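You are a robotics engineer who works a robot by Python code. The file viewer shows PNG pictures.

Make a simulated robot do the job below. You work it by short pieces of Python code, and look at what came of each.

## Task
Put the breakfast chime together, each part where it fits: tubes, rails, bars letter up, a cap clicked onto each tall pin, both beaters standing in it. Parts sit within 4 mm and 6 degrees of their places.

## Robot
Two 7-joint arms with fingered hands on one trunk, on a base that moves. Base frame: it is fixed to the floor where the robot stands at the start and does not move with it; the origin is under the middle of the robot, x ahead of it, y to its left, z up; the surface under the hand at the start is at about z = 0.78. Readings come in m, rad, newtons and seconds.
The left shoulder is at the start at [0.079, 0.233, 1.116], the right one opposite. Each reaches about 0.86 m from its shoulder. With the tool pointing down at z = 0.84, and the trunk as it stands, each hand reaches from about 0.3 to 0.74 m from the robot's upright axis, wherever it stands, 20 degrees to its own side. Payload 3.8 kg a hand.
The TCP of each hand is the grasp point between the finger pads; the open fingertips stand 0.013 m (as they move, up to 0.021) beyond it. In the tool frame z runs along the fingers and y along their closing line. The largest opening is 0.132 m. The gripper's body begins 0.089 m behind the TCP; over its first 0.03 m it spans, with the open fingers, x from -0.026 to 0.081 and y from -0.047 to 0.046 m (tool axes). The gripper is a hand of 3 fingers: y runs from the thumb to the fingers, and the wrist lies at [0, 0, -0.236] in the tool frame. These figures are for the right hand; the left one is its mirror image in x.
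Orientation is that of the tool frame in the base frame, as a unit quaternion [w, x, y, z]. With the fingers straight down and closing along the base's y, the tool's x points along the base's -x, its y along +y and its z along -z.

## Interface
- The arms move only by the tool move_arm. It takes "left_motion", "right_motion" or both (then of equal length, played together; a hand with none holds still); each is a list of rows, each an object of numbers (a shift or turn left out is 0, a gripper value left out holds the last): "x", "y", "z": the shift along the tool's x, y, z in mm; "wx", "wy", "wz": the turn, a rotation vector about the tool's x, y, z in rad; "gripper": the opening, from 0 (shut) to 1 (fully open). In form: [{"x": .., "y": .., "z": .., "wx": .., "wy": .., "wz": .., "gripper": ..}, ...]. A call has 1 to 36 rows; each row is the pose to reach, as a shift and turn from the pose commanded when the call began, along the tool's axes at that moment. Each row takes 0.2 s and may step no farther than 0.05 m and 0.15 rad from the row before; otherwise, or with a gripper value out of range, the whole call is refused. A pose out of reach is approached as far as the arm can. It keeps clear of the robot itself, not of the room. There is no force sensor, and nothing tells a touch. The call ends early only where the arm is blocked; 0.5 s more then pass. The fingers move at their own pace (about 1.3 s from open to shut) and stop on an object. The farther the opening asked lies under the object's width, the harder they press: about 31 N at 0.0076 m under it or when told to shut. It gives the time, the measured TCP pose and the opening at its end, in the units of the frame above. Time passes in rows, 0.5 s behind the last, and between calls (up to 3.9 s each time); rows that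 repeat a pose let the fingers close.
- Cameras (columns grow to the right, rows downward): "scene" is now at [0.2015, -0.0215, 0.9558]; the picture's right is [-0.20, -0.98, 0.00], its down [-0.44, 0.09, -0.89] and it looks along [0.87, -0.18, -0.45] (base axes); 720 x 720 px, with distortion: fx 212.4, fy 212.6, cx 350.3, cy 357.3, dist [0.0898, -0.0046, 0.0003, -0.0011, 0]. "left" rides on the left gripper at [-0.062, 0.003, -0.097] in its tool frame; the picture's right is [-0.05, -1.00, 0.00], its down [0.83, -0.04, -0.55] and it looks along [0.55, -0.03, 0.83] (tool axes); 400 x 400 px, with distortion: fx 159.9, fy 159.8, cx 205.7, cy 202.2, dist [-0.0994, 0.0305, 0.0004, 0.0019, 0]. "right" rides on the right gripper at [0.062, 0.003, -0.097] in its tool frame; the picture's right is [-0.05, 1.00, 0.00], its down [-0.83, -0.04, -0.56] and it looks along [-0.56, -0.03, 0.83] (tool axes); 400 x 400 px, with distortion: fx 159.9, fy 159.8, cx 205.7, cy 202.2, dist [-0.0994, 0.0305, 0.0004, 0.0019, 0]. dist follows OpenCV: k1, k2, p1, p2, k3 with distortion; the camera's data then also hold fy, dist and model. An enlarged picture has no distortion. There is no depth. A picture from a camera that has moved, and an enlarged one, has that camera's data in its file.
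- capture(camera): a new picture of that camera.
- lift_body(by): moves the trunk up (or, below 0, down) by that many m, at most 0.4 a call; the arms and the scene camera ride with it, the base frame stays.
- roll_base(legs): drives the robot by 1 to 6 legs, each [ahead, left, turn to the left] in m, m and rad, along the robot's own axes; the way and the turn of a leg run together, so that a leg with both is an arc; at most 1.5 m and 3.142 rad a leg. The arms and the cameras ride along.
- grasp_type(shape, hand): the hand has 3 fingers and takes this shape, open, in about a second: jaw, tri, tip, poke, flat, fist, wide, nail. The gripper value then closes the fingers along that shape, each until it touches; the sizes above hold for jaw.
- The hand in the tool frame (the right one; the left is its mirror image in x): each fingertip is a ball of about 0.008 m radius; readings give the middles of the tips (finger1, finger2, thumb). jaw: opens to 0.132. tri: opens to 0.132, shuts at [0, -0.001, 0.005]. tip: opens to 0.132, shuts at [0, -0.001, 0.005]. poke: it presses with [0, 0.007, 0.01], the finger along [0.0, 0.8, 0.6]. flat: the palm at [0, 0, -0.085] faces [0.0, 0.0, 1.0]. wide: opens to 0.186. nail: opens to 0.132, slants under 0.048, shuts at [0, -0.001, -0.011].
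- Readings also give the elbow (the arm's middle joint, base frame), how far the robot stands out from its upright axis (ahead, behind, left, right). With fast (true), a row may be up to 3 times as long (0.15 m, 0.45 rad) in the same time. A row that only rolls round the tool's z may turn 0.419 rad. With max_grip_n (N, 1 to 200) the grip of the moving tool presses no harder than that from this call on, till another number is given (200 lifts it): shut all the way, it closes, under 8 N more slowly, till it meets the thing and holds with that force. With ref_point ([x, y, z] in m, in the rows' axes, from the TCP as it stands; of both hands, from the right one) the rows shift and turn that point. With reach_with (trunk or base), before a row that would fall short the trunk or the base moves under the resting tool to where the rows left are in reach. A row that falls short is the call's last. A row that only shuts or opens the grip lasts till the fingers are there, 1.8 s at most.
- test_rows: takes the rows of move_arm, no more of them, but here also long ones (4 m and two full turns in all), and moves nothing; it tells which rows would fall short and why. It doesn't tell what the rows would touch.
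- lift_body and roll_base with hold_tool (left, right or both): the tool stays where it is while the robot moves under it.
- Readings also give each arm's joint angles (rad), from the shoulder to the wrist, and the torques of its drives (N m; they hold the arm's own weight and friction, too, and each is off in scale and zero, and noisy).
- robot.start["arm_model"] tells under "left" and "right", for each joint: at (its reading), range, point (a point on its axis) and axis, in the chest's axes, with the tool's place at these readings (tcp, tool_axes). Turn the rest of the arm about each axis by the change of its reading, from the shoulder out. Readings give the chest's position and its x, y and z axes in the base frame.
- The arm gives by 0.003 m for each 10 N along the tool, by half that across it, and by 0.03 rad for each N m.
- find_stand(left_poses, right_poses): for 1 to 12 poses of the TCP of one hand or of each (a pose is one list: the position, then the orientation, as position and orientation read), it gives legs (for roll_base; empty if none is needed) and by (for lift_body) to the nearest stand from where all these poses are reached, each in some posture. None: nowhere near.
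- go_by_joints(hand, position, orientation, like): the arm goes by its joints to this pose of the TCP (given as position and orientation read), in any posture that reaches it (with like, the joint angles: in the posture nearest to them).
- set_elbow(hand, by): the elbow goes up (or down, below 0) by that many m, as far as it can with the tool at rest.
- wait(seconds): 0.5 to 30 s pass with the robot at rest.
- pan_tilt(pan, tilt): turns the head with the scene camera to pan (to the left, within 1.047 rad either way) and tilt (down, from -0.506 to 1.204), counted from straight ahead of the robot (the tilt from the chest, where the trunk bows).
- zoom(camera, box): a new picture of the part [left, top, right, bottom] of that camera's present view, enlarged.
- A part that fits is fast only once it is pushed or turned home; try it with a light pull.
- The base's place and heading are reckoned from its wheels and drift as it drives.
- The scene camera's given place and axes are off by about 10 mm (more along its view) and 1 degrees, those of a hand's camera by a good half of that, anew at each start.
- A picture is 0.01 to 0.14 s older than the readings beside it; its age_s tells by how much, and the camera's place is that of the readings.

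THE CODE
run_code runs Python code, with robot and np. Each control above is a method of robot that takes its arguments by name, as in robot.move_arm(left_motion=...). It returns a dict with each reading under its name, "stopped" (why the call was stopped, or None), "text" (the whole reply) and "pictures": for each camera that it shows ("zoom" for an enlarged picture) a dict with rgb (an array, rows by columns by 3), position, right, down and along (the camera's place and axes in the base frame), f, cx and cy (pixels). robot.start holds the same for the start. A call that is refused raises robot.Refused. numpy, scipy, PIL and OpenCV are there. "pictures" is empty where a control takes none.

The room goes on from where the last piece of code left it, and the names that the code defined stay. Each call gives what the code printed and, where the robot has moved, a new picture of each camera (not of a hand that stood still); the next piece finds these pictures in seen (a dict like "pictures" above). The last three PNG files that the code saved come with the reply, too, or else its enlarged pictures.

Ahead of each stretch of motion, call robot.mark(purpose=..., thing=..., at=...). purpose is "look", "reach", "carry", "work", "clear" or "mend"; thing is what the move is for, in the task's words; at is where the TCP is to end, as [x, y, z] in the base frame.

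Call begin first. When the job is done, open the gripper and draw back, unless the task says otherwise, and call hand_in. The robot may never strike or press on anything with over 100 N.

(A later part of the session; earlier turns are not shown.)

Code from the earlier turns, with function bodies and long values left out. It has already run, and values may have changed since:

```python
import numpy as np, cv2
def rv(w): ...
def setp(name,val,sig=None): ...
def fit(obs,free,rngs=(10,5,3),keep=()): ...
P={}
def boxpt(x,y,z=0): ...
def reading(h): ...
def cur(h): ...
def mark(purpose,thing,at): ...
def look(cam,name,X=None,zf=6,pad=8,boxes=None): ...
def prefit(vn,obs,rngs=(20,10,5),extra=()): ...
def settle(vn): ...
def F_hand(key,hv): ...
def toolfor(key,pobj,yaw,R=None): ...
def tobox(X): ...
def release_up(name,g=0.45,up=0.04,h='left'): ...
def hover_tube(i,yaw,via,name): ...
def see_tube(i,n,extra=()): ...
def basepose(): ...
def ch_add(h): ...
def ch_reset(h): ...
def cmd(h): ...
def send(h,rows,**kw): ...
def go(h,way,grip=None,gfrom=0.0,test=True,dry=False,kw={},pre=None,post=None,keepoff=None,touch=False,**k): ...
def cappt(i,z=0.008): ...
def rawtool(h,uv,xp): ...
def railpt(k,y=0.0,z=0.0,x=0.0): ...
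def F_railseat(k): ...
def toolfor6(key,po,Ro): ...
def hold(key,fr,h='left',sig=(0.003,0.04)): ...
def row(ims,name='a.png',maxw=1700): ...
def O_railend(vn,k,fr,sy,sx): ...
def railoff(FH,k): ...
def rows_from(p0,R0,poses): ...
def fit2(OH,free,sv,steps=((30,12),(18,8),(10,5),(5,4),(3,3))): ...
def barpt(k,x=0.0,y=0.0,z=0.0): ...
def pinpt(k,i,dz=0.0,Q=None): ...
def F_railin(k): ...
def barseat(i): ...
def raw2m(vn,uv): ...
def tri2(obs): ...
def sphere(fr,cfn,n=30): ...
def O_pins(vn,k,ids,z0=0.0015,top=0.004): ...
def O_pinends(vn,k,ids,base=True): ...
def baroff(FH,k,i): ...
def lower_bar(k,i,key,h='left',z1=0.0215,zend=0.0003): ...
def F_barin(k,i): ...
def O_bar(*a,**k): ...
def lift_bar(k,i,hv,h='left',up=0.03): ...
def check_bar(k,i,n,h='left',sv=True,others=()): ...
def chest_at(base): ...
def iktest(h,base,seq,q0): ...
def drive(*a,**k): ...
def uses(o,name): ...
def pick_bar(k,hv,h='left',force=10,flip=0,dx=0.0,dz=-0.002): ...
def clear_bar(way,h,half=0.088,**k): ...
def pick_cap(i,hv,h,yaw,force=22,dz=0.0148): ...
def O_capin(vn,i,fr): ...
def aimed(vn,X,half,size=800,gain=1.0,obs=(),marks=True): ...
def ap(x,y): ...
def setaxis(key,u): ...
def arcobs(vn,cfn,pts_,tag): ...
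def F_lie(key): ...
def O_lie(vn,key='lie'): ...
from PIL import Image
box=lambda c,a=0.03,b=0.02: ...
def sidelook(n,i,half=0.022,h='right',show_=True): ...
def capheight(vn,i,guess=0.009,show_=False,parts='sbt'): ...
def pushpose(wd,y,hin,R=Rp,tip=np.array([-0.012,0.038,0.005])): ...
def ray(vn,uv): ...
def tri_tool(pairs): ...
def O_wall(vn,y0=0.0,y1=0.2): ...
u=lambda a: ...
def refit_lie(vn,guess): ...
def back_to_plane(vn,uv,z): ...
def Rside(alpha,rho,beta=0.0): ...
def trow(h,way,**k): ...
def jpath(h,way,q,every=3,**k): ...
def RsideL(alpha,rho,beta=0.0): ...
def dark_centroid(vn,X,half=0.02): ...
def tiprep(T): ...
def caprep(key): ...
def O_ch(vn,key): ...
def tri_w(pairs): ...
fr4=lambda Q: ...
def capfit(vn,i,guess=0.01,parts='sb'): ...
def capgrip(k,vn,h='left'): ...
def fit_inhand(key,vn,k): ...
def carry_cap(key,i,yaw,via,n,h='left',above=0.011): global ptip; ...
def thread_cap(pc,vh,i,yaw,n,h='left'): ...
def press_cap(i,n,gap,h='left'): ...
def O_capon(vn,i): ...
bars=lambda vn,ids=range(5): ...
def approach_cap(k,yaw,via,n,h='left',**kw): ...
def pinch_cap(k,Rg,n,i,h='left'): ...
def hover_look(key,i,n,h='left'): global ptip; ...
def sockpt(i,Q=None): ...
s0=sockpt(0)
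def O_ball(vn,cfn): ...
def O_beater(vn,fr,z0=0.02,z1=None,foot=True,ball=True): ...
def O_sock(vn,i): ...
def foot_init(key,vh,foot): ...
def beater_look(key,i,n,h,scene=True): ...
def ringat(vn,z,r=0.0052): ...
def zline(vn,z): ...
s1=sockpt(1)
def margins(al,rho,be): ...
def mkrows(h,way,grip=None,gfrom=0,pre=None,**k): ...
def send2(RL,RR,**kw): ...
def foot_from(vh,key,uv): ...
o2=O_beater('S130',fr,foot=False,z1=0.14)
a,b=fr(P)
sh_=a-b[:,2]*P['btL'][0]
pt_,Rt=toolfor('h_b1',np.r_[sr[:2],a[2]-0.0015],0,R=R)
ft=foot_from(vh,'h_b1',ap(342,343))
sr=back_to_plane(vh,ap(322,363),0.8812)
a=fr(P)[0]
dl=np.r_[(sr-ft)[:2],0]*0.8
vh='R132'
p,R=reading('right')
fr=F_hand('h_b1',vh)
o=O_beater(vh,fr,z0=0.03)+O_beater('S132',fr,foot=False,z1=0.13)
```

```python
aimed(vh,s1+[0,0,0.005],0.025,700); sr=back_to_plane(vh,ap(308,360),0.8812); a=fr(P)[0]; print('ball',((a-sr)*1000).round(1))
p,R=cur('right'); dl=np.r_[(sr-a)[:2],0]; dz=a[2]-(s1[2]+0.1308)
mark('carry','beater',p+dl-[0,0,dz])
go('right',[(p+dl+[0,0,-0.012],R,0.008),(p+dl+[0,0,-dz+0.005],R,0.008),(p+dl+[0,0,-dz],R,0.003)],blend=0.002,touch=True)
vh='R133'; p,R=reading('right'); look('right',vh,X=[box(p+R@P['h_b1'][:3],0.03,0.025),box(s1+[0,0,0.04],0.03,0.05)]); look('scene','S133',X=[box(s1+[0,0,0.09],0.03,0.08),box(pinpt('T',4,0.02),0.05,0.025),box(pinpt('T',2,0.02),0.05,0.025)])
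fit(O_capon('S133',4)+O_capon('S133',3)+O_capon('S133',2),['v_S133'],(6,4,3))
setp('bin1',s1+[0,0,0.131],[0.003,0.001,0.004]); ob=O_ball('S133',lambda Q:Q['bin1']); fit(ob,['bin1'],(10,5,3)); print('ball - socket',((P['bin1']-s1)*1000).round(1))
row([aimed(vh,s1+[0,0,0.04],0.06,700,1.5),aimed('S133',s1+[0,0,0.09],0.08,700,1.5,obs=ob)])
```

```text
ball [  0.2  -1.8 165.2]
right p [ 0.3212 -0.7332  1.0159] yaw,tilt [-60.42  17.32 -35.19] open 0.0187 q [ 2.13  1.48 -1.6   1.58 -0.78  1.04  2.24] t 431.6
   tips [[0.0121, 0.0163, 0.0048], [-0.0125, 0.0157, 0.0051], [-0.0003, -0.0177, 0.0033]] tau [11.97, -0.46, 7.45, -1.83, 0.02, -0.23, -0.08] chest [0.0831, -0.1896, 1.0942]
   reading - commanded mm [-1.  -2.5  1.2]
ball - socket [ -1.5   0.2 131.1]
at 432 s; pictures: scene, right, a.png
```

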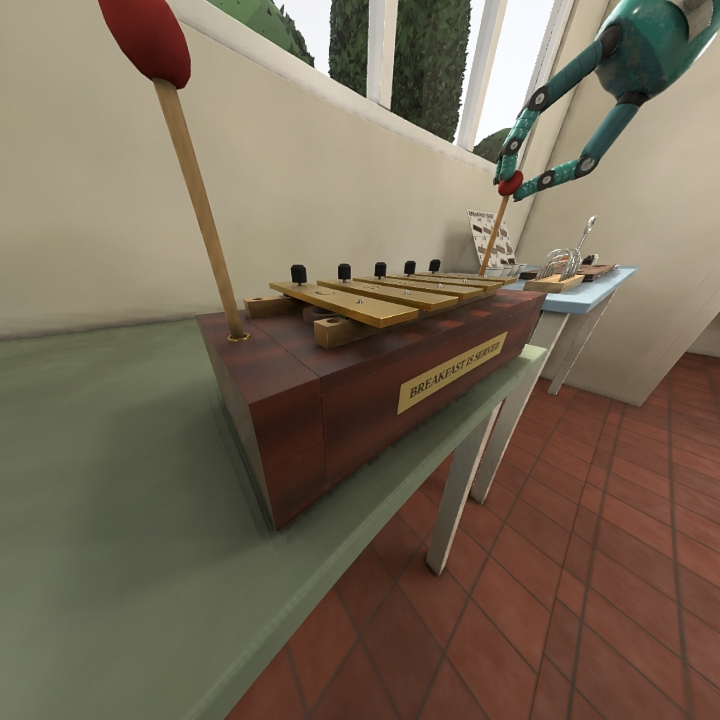

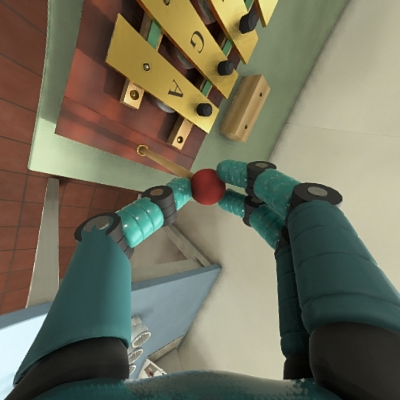

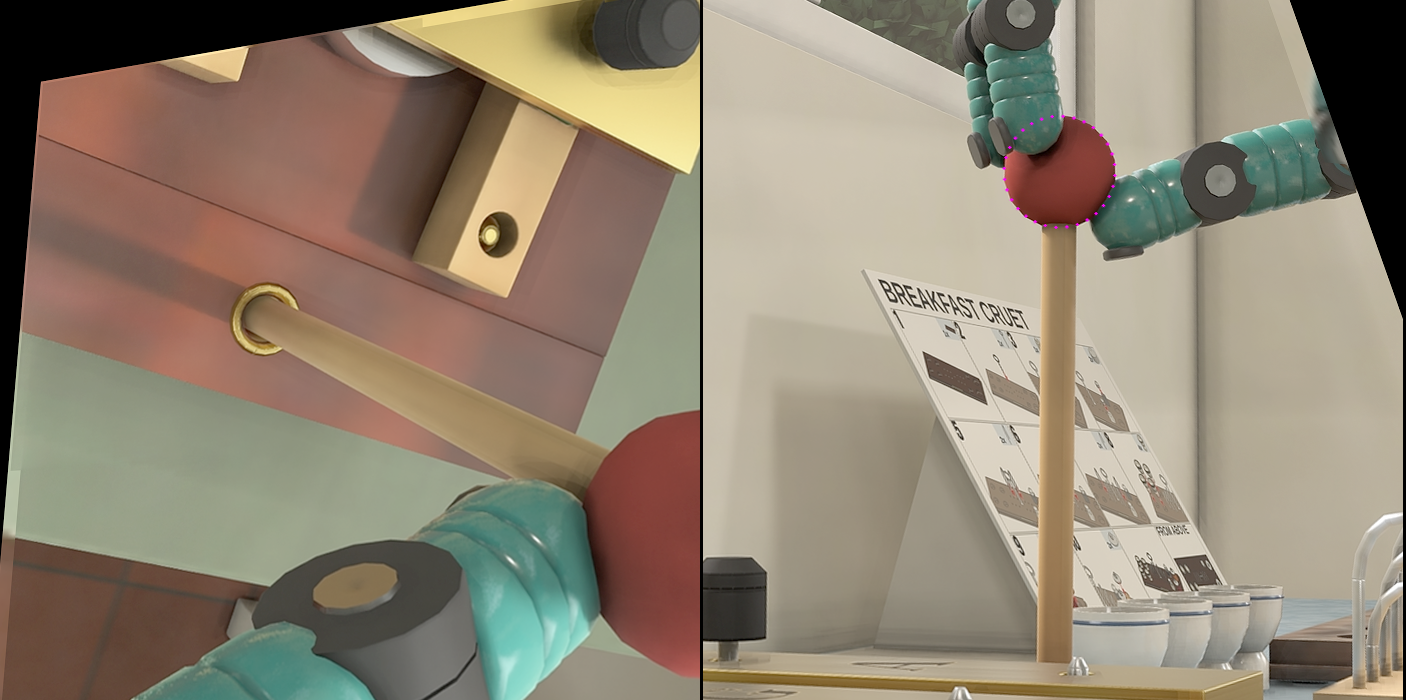

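```python
p,R=cur('right'); pe=p-R[:,2]*0.13+[-0.06,0,-0.02]; mark('clear','beater',pe)
go('right',[(p-R[:,2]*0.045,R,0.015),(pe,R,0.03)],pre=0.05/0.132,blend=0.015,kw=dict(max_grip_n=20),keepoff=False)
look('scene','S134',X=[box(s1+[0,0,0.09],0.03,0.08),box(s0+[0,0,0.07],0.03,0.08)]+[box(pinpt('T',i,0.02),0.04,0.025) for i in range(5)]+[box(pinpt('S',i,0.015),0.04,0.025) for i in range(5)]+[box(boxpt(a,0.205),0.03,0.03) for a in(-0.085,0.085)])
for i in range(5): capfit('S134',i,parts='sbt')
fit(sum([O_capon('S134',i) for i in range(5)],[])+O_sock('S134',0),['v_S134'],(6,4,3))
ob=O_ball('S134',lambda Q:Q['bin1']); fit(ob,['bin1'],(10,5,3)); print('right ball - socket',((P['bin1']-s1)*1000).round(1))
setp('bin0',s0+[0,0,0.131],[0.001,0.003,0.004]); ob0=O_ball('S134',lambda Q:Q['bin0']); fit(ob0,['bin0'],(16,8,4,3)); print('left ball - socket',((P['bin0']-s0)*1000).round(1))
look('right','R134',zf=3); look('left','L134',zf=3)
Image.fromarray(aimed('S134',np.array([0.37,-0.5,0.93]),0.17,1300,1.3)).save('final_scene.png')
row([aimed('R134',np.array([0.35,-0.58,0.9]),0.2,800,1.3),aimed('L134',np.array([0.37,-0.4,0.9]),0.16,800,1.3)])
```

```text
right p [ 0.187  -0.7721  1.0976] yaw,tilt [-60.42  17.32 -35.19] open 0.0504 q [ 2.22  1.77 -1.53  1.53 -0.72  1.39  2.11] t 435.0
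   tips [[0.012, 0.0331, 0.0049], [-0.0121, 0.0333, 0.0049], [0.0001, -0.0343, 0.0042]] tau [8.98, -3.57, 7.37, -1.72, 0.11, -0.19, -0.08] chest [0.0825, -0.1899, 1.0966]
   reading - commanded mm [-0.1 -2.1  0.9]
S134 cap on pin 0 offset mm [ -0.42  -0.61 -10.1 ] lean deg [-0.5  0.3]
S134 cap on pin 1 offset mm [ -0.91  -1.01 -10.21] lean deg [-0.1 -0. ]
S134 cap on pin 2 offset mm [ -0.86  -0.74 -10.01] lean deg [-0.1 -0.2]
S134 cap on pin 3 offset mm [-0.46 -0.24 -9.95] lean deg [-0. -0.]
S134 cap on pin 4 offset mm [-0.21 -0.11 -9.93] lean deg [-0.1 -0. ]
right ball - socket [ -4.1  -0.5 130.3]
left ball - socket [  0.3   0.7 130.6]
at 435 s; pictures: scene, right, final_scene.png, a.png
```

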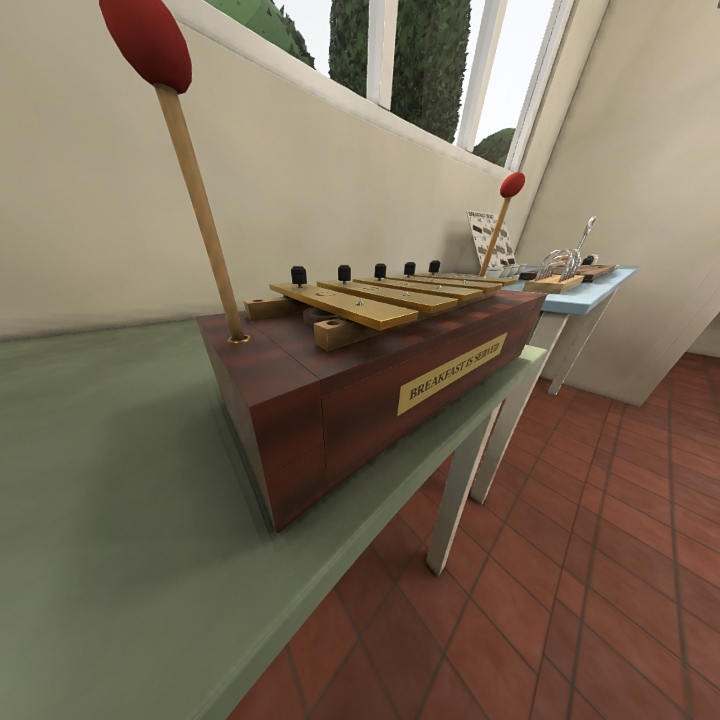

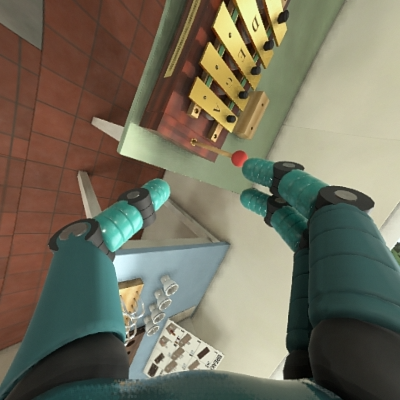

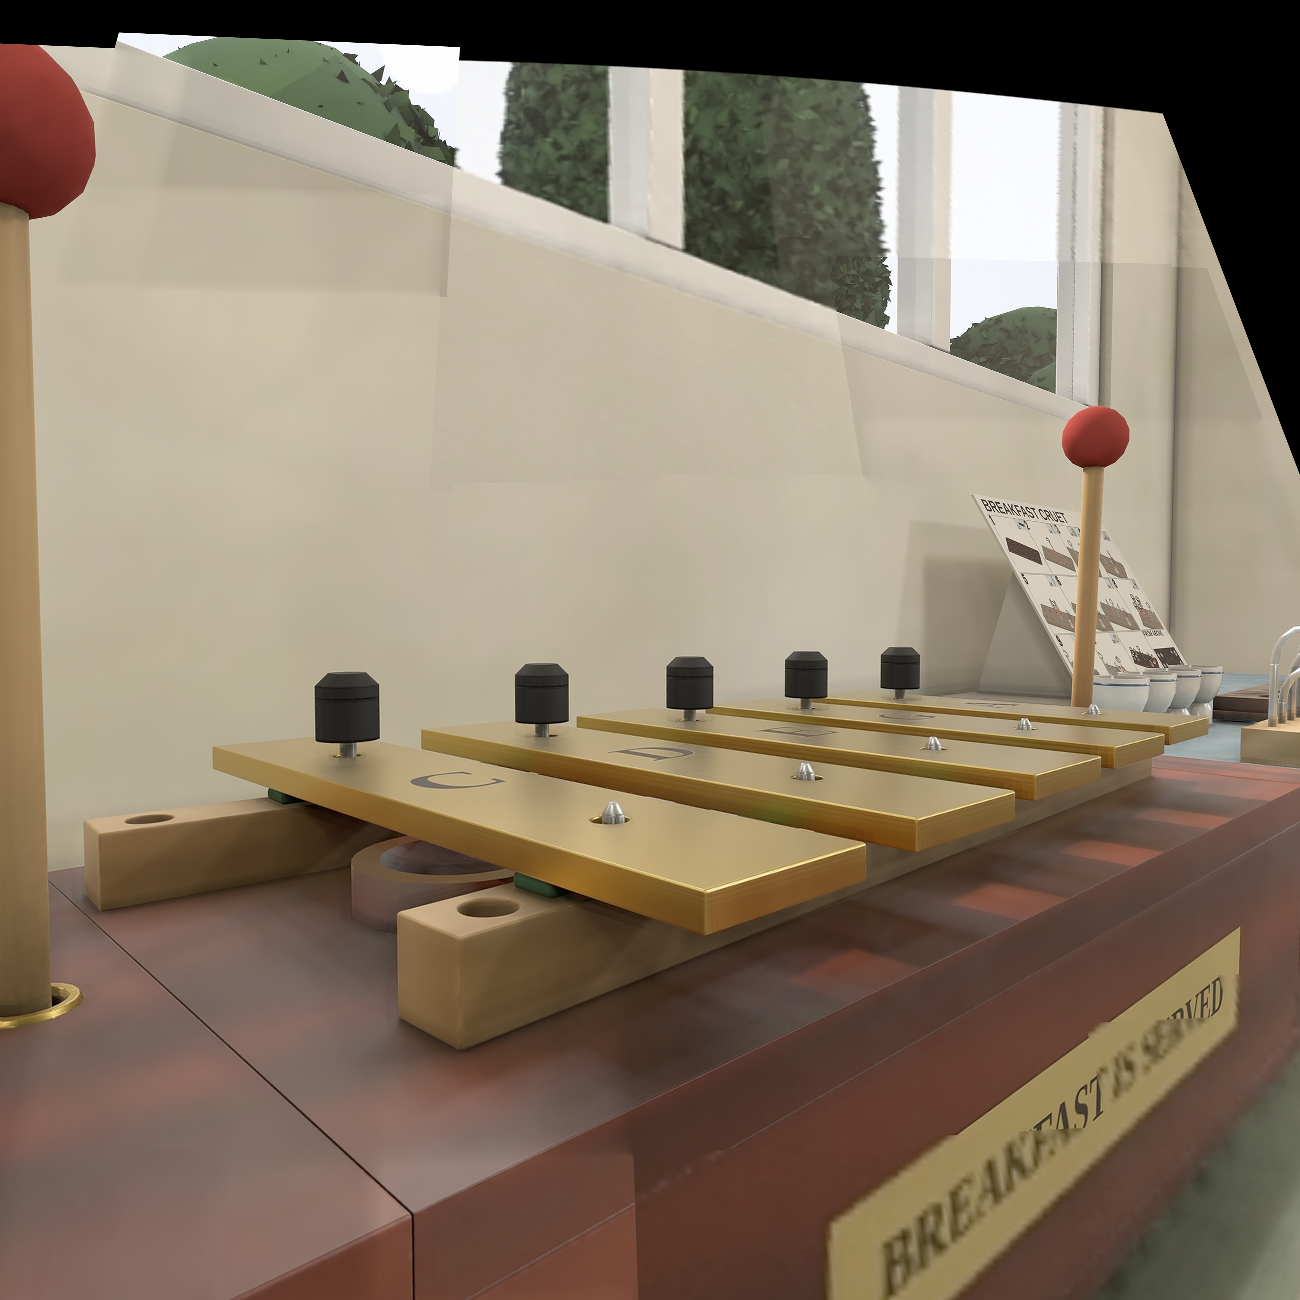

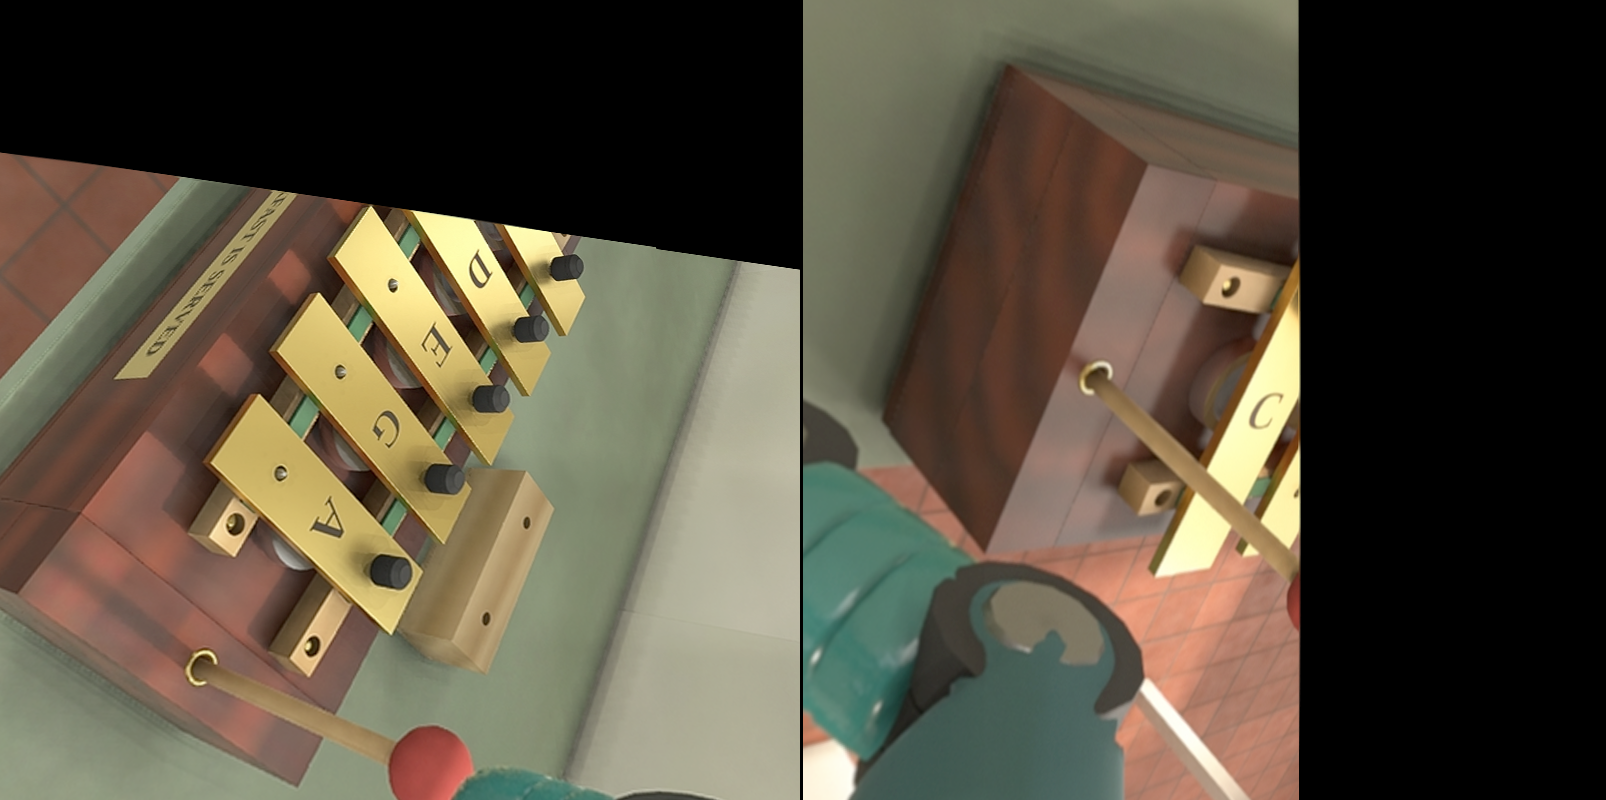

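```python
look('right','R135',X=[box(s1+[0,0,0.07],0.03,0.08),box(pinpt('T',4,0.02),0.04,0.02),box(pinpt('S',4,0.02),0.04,0.02),box(pinpt('T',2,0.02),0.06,0.02),box(pinpt('S',2,0.02),0.06,0.02)])
ov=O_sock('R135',1)+bars('R135',[4,3,2])+sum([O_capon('R135',i) for i in(2,3,4)],[])
prefit('R135',ov,(10,6,4,3))
setp('bfin',np.r_[P['bin1'],0,-0.025,0],[0.004]*3+[0.03,0.03,0.001]); frf=lambda Q:(Q['bfin'][:3],rv(Q['bfin'][3:]))
o=O_beater('R135',frf,z1=0.12,foot=False)+O_beater('S134',frf,z1=0.10,foot=False)
fit(o,['bfin'],(16,10,6,4,3)); a,b=frf(P)
print('lean',np.degrees(b[:2,2]).round(2))
for nm,l in(('ball',0),('middle',0.082),('mouth',0.13),('foot',0.176)): print(nm,((a-b[:,2]*l-s1)*1000).round(1))
row([aimed('R135',s1+[0,0,0.075],0.07,800,1.4,obs=o+ov),aimed('S134',s1+[0,0,0.085],0.07,800,1.4,obs=o)])
```

```text
lean [-1.31 -1.21]
ball [ -3.3  -3.8 130.8]
middle [-1.4 -2.1 48.8]
mouth [-0.3 -1.   0.8]
foot [  0.7  -0.1 -45.1]
at 435 s; pictures: a.png
```

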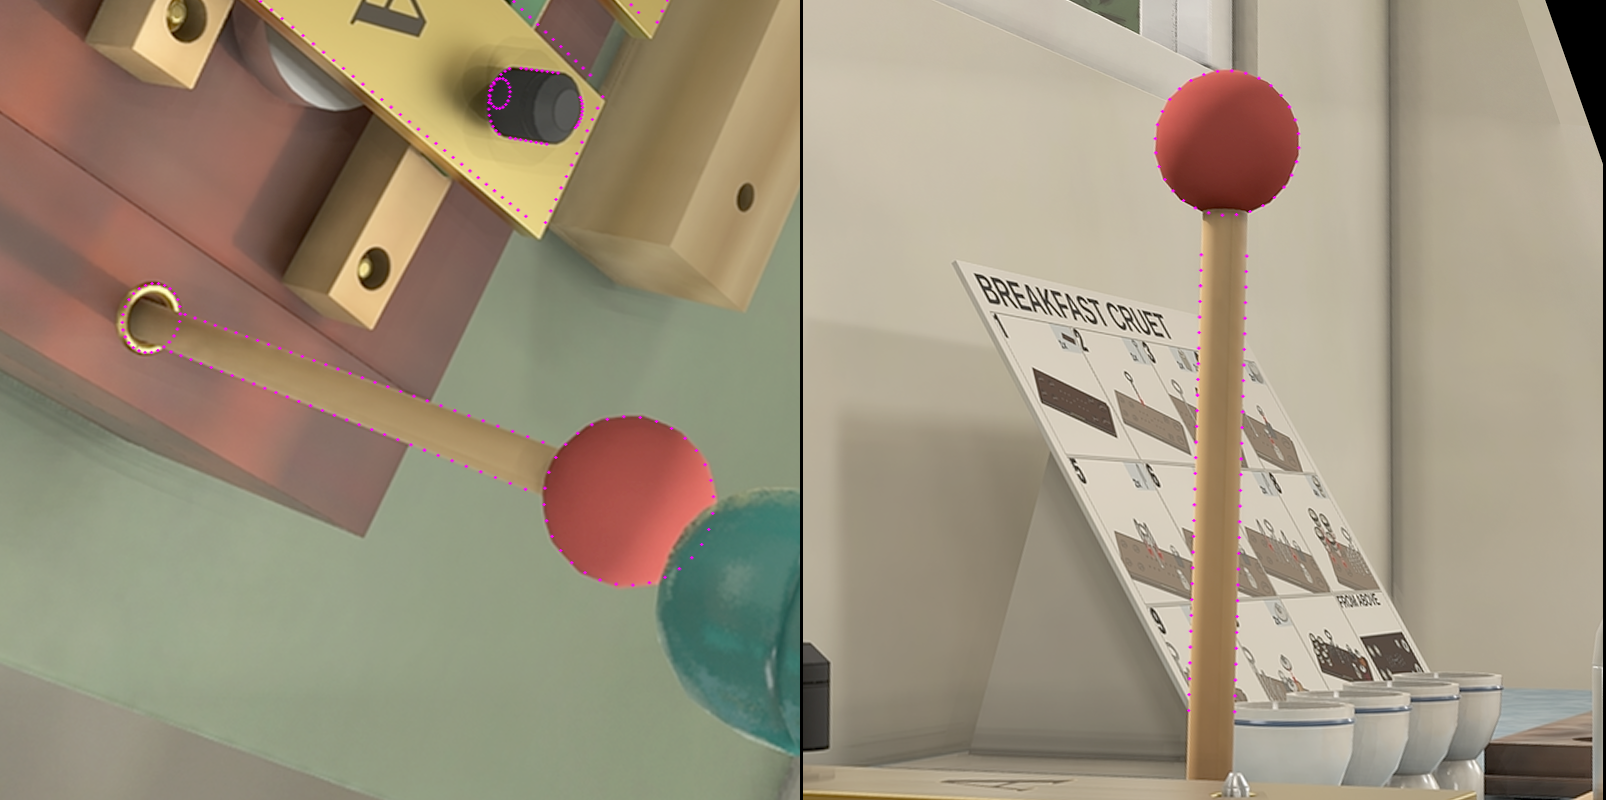

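Request:
hand_in()

```text
Handed in.
```

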